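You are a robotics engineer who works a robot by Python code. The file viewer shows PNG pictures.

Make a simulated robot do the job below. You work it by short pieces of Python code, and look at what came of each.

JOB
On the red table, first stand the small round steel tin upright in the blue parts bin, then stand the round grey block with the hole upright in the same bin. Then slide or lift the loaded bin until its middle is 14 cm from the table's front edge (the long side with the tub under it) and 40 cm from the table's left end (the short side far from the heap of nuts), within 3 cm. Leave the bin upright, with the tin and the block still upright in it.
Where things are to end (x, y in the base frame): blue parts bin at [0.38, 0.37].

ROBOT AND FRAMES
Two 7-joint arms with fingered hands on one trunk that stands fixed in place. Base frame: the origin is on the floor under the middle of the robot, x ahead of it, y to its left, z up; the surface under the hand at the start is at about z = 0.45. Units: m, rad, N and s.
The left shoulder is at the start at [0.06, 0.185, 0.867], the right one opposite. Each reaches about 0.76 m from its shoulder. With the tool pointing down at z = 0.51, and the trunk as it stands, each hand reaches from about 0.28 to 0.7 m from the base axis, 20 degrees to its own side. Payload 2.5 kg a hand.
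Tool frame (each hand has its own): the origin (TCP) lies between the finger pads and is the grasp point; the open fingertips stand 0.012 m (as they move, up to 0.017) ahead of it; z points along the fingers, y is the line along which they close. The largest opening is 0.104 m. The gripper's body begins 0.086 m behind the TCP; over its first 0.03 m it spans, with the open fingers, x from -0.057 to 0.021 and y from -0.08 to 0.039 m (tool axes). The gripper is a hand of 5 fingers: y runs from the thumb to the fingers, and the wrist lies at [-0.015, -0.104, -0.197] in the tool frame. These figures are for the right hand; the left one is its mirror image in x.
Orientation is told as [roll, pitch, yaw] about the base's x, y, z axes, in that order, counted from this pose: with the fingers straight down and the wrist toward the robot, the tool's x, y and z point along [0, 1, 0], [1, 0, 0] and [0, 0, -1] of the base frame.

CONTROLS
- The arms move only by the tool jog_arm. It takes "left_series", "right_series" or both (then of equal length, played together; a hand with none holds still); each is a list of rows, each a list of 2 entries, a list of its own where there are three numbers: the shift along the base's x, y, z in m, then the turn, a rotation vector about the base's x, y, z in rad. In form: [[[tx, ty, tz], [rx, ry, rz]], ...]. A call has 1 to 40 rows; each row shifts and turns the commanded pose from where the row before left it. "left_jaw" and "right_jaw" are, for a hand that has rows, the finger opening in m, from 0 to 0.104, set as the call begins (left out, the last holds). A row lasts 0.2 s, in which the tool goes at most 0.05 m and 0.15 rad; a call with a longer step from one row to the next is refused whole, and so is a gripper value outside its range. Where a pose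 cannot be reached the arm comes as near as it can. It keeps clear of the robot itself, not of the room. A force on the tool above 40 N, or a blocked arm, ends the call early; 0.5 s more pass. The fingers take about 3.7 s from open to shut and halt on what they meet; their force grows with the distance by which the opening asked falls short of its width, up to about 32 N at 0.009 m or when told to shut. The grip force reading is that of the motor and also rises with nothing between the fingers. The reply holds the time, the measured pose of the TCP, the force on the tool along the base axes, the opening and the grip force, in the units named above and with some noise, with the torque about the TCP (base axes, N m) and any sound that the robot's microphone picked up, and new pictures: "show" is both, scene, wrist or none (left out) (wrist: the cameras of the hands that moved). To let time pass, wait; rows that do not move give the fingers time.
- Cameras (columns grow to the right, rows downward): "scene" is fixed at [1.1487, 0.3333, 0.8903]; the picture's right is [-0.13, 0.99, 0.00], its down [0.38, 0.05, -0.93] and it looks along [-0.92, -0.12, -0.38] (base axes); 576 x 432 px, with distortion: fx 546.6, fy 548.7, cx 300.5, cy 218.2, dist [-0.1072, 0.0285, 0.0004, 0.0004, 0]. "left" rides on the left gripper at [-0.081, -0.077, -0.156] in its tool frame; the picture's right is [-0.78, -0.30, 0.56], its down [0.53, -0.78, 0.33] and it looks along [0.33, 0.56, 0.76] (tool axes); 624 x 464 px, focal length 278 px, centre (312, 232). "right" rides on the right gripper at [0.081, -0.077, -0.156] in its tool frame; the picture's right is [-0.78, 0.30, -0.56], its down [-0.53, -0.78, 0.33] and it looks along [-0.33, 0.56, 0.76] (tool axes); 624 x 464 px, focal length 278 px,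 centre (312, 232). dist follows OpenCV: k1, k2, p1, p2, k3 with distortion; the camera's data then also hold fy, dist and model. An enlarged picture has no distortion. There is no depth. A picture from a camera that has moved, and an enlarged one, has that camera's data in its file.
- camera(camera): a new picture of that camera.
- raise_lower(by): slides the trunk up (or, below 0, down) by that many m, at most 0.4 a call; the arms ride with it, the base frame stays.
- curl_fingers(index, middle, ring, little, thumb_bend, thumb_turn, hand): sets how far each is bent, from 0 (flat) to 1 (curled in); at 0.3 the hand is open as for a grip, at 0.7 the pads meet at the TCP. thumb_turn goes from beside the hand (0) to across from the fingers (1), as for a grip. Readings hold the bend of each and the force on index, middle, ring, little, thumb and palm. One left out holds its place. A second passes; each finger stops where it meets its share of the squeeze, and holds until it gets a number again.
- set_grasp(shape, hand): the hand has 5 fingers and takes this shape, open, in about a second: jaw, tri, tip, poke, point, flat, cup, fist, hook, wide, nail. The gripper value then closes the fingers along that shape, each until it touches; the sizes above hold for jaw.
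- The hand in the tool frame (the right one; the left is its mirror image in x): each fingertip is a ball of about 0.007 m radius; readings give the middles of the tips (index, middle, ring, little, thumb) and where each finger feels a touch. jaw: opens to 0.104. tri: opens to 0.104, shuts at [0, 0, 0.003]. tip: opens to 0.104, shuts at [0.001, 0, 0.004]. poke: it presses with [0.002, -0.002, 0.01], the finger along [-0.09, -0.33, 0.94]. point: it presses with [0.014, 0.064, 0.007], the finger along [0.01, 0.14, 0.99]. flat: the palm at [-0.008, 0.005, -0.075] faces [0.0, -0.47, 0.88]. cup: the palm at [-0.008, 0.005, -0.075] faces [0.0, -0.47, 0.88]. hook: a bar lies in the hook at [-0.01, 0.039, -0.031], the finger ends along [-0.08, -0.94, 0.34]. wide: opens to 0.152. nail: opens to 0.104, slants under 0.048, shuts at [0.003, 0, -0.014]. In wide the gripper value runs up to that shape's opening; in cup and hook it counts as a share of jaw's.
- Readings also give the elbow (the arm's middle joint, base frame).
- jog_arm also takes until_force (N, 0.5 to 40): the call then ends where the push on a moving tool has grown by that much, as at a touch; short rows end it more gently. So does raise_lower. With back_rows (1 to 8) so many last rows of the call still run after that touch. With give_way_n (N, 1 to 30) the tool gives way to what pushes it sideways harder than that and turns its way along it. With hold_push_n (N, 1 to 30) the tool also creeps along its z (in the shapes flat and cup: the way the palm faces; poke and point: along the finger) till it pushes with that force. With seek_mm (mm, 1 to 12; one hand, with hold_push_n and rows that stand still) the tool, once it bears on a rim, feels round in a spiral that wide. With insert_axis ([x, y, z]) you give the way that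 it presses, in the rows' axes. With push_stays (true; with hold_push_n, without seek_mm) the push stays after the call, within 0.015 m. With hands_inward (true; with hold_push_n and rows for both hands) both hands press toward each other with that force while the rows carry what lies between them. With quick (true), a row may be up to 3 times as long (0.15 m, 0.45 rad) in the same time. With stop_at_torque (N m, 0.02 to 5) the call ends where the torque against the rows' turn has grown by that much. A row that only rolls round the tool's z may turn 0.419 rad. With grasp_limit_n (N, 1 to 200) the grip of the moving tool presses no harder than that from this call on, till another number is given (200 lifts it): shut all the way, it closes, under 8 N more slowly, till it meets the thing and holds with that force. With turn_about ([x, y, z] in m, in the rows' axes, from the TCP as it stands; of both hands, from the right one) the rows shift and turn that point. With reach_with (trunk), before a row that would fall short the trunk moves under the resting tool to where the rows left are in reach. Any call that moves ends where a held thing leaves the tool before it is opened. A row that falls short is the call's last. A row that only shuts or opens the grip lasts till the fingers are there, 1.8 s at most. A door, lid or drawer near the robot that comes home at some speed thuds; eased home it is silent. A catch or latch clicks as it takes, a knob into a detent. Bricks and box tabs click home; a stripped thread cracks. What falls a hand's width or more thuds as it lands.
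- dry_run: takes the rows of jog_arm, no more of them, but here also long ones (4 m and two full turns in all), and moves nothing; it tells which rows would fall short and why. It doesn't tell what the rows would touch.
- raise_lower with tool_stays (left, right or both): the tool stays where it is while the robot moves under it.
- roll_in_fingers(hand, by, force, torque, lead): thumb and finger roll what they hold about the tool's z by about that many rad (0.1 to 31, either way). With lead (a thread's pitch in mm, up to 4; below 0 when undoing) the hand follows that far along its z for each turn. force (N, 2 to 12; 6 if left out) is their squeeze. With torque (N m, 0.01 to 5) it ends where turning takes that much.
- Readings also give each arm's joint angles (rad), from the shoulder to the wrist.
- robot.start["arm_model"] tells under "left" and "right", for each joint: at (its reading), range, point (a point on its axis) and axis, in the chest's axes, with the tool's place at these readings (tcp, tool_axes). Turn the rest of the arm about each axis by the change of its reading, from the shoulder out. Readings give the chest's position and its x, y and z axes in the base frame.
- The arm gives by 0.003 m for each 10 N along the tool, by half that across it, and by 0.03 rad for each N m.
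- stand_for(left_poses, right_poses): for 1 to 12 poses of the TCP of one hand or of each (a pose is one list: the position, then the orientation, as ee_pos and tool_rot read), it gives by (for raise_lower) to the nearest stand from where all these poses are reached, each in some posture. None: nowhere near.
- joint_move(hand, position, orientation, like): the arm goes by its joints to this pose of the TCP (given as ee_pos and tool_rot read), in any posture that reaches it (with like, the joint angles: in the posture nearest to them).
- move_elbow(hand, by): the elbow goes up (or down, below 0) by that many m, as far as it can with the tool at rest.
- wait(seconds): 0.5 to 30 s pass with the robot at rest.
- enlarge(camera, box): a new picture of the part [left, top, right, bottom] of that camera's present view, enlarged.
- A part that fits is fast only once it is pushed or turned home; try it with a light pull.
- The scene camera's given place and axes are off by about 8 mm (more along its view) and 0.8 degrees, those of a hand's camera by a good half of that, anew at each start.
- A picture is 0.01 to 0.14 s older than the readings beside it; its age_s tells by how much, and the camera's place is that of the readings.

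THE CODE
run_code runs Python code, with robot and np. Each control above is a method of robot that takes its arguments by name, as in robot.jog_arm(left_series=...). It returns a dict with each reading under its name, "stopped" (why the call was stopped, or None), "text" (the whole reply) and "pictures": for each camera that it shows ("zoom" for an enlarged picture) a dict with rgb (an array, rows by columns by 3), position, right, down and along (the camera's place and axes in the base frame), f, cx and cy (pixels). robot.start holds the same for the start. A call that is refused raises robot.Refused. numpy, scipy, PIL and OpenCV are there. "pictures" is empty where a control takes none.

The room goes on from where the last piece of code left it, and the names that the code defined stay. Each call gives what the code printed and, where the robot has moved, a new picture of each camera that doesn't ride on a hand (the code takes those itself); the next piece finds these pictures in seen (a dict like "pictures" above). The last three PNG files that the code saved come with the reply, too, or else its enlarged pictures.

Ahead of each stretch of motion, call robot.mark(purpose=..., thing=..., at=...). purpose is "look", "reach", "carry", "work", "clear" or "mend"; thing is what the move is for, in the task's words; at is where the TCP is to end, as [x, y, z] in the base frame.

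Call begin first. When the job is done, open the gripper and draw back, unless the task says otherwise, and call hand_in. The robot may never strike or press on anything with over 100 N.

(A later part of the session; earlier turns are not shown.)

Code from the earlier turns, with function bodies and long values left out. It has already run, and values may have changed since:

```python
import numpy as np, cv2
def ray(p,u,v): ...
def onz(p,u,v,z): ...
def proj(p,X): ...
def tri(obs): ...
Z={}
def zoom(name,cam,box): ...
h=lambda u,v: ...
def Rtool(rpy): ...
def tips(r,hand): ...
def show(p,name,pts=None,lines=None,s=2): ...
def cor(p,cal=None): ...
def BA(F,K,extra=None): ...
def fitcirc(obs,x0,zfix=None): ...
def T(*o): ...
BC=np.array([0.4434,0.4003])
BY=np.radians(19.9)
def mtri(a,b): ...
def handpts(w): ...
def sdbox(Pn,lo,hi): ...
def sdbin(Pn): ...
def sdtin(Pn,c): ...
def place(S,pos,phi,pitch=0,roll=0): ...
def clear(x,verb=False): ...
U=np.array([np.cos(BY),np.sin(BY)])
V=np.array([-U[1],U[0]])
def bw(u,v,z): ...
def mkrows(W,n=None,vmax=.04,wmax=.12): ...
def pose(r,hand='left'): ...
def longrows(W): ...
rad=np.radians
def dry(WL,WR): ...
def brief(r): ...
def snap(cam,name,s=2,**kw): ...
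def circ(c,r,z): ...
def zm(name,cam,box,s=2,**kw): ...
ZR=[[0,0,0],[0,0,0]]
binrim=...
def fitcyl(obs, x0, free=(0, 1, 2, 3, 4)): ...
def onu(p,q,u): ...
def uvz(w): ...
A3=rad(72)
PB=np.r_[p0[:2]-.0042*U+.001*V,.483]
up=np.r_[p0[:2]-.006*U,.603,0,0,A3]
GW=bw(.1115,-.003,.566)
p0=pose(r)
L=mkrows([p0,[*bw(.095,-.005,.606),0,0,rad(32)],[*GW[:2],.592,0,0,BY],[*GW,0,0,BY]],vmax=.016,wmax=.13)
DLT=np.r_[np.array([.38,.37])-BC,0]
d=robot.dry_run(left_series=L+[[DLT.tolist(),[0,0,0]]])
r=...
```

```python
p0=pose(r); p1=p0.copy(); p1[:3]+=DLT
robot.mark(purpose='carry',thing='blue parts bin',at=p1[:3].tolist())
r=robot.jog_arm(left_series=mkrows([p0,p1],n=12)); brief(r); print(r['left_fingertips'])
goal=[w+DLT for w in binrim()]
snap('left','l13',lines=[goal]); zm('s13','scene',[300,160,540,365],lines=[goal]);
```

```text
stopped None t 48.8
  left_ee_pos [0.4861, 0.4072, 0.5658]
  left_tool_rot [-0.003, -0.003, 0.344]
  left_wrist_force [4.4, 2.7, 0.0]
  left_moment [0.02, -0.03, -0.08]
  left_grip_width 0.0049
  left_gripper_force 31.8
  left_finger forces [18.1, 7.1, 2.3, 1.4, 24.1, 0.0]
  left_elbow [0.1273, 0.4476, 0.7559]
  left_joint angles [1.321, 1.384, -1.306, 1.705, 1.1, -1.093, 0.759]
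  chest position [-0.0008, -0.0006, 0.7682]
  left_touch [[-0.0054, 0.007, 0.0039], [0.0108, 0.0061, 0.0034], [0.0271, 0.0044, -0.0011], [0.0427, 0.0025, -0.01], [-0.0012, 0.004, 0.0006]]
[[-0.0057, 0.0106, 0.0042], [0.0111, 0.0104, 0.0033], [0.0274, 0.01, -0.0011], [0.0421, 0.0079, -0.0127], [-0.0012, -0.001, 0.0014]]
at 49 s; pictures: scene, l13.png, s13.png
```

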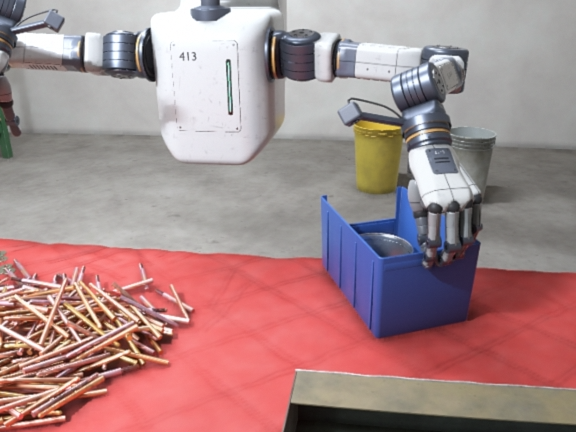

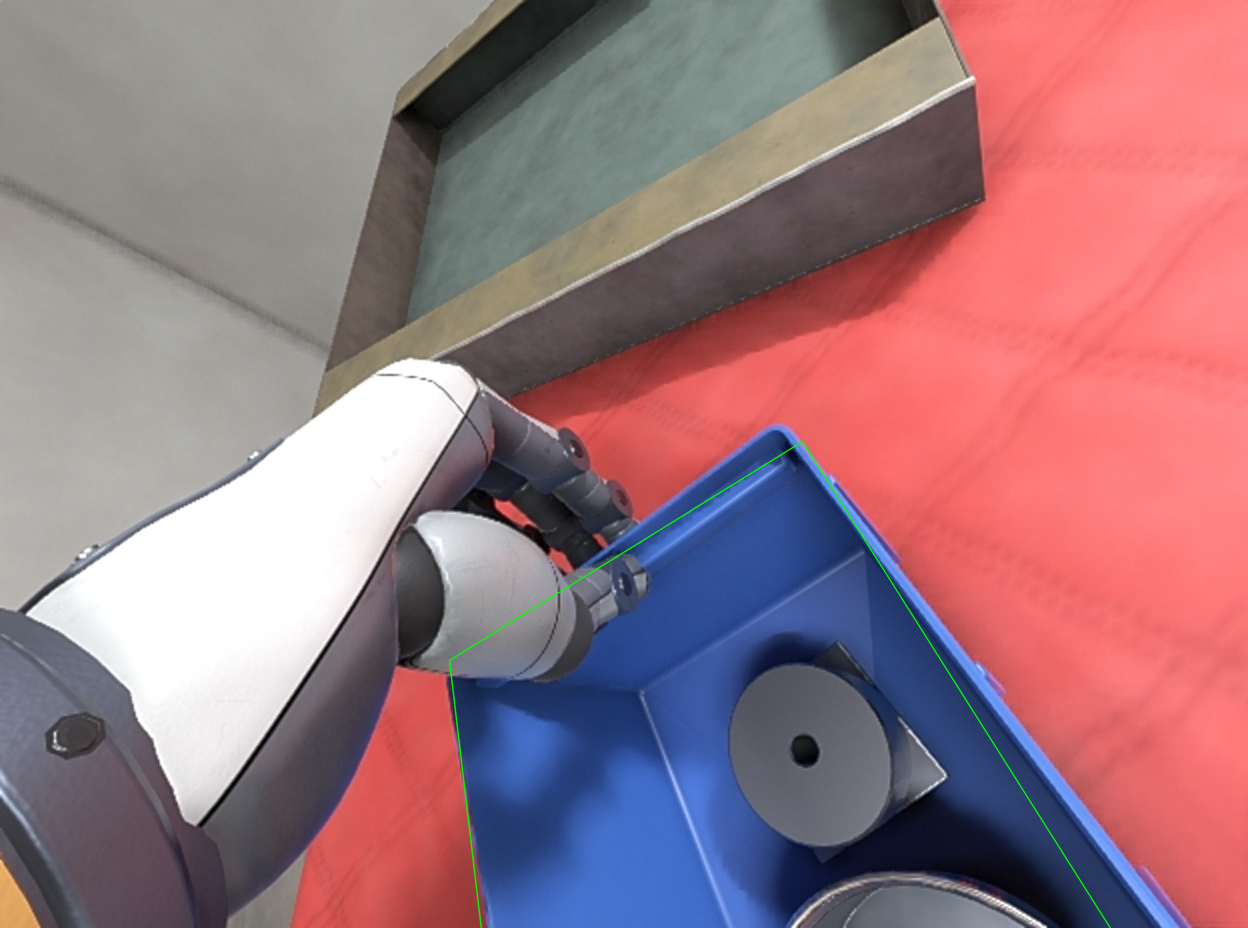

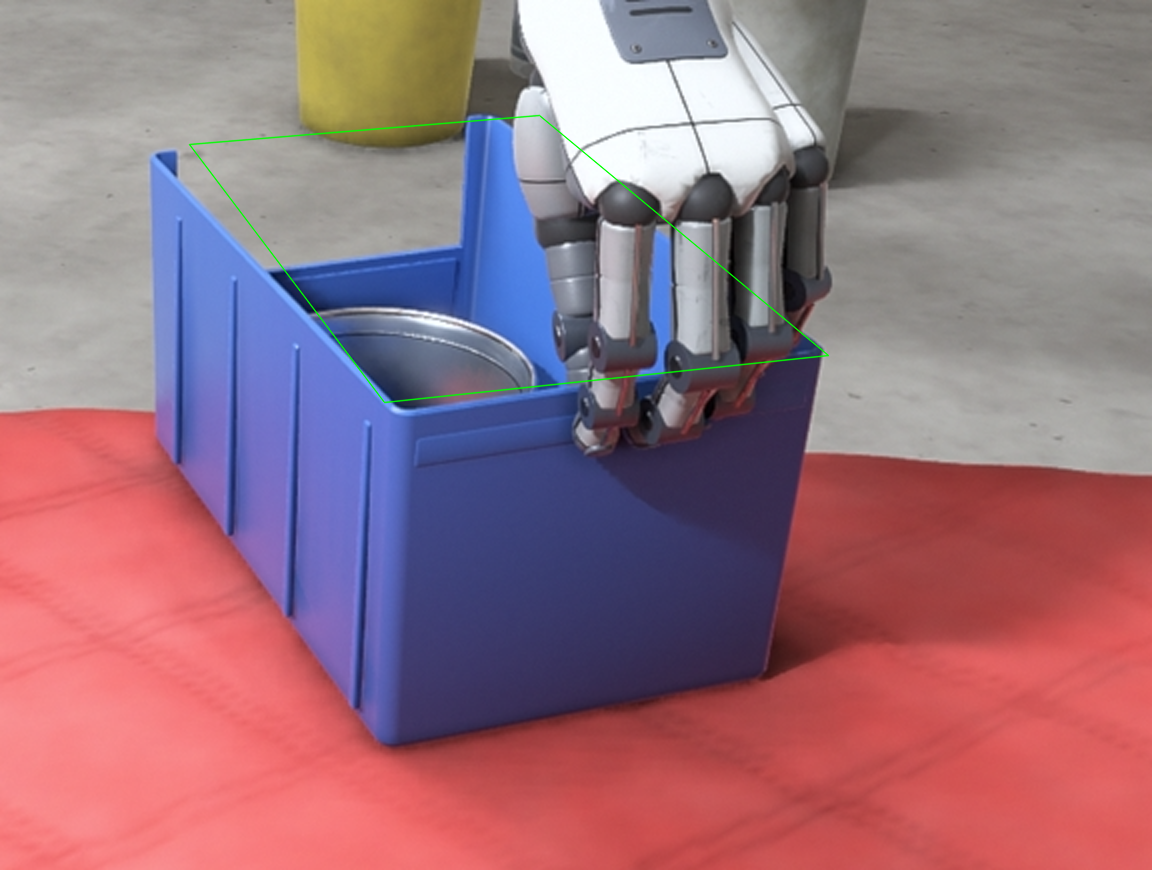

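```python
q=cor(Z['s13']); C=np.array([onz(q,*h(*a),.5753) for a in [(391,411),(824,351),(491,115),(151,155)]]); print(C,C.mean(0),np.linalg.norm(C.mean(0)[:2]-[.38,.37]))
print('yaw',np.degrees(np.arctan2(*(C[0]+C[1]-C[2]-C[3])[[1,0]])))
print('FR by hand cam',onz(cor(Z['l13']),*h(782,422),.5753))
```

```text
[[0.5192 0.3423 0.5753]
 [0.4605 0.4778 0.5753]
 [0.2489 0.3807 0.5753]
 [0.311  0.248  0.5753]] [0.3849 0.3622 0.5753] 0.00922210540763808
yaw 24.514056916726776
FR by hand cam [0.5214 0.3449 0.5753]
at 49 s; pictures: none, as the robot has not moved
```

```python
p0=pose(r); end=np.array([p0[0]-.03,p0[1],.70,0,0,rad(15)])
robot.mark(purpose='clear',thing='blue parts bin',at=end[:3].tolist())
r=robot.jog_arm(left_series=[ZR],left_jaw=.036); brief(r)
if max(r['left_finger forces'])<.8:
    p0=pose(r)
    r=robot.jog_arm(left_series=mkrows([p0,[*p0[:2],.61,*p0[3:]],end],vmax=.03),left_jaw=.09); brief(r)
snap('left','l14'); zm('s14','scene',[300,160,540,365]);
```

```text
stopped None t 50.5
  left_ee_pos [0.4859, 0.4073, 0.5657]
  left_tool_rot [-0.003, -0.003, 0.344]
  left_wrist_force [0.0, 0.6, 0.1]
  left_moment [0.01, -0.01, 0.01]
  left_grip_width 0.0342
  left_gripper_force 0.1
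  left_finger forces [0.0, 0.0, 0.0, 0.0, 0.1, 0.1]
  left_elbow [0.1273, 0.4476, 0.7559]
  left_joint angles [1.319, 1.384, -1.306, 1.703, 1.1, -1.093, 0.759]
  chest position [-0.0009, -0.0007, 0.7682]
  left_mean force [0.75, 0.23, 0.07]
  right_mean force [-0.15, -0.02, -0.08]
stopped None t 52.4
  left_ee_pos [0.4546, 0.4065, 0.6997]
  left_tool_rot [-0.002, 0.003, 0.262]
  left_wrist_force [0.6, 0.4, 0.3]
  left_moment [-0.01, 0.02, -0.03]
  left_grip_width 0.0917
  left_gripper_force 0.0
  left_finger forces [0.1, 0.1, 0.1, 0.0, 0.0, 0.0]
  left_elbow [0.1268, 0.4434, 0.7786]
  left_joint angles [1.562, 1.391, -1.082, 1.693, 1.299, -1.492, 0.51]
  chest position [-0.0009, -0.0007, 0.7682]
at 52 s; pictures: scene, l14.png, s14.png
```

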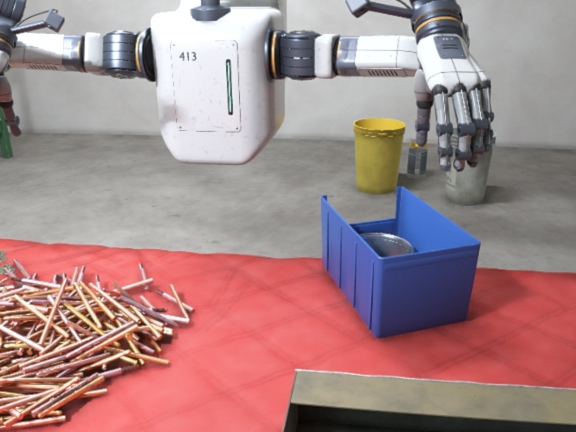

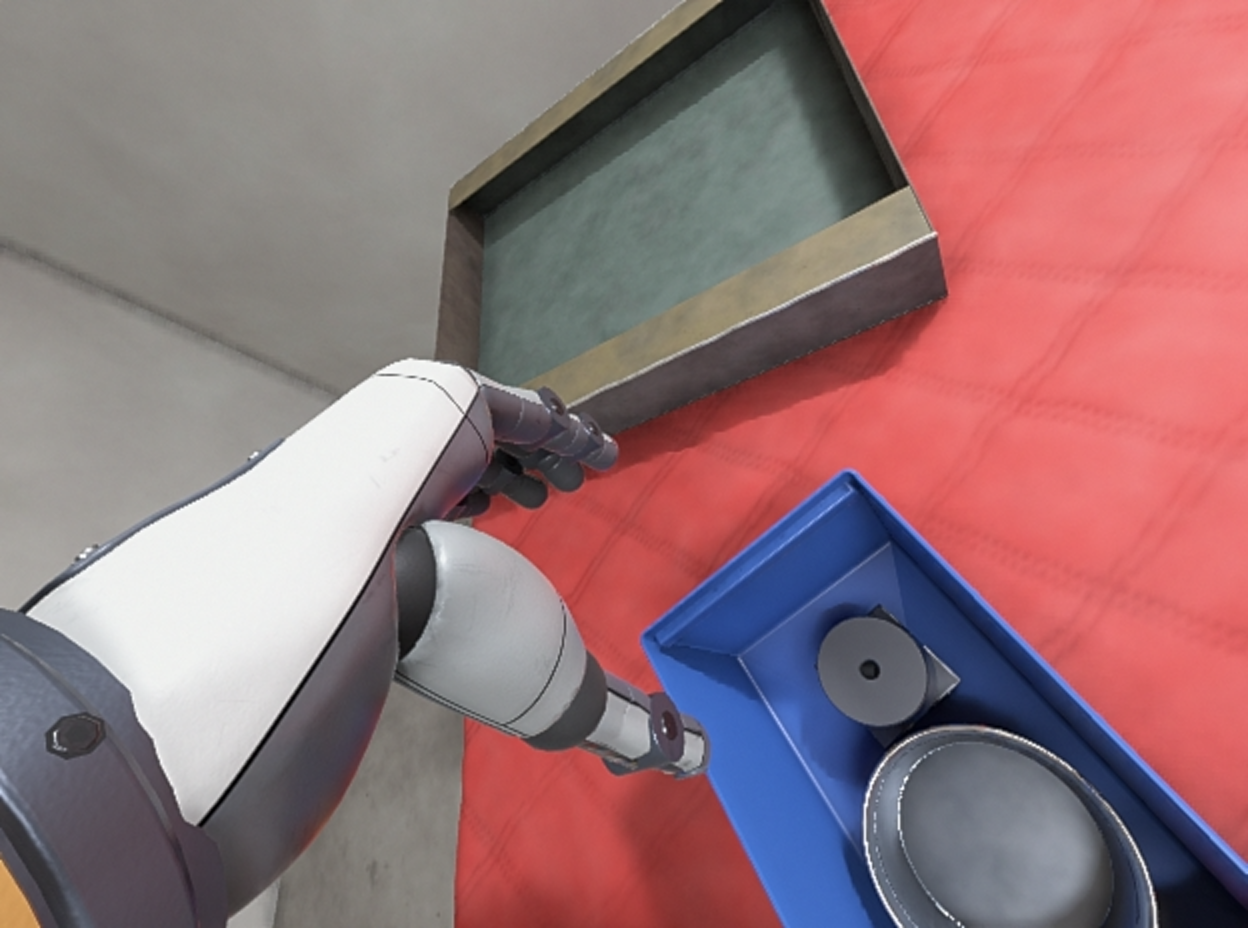

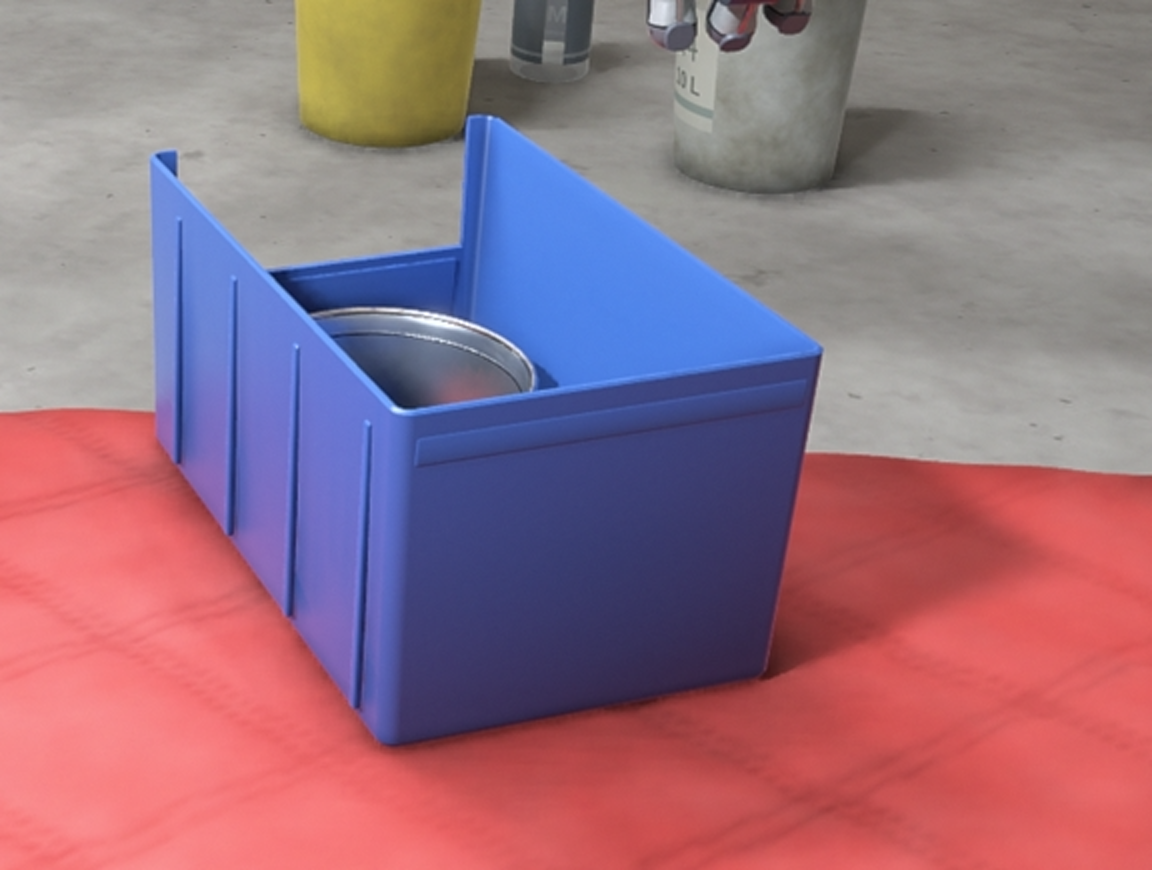

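Request:
hand_in()

```text
Handed in.
```

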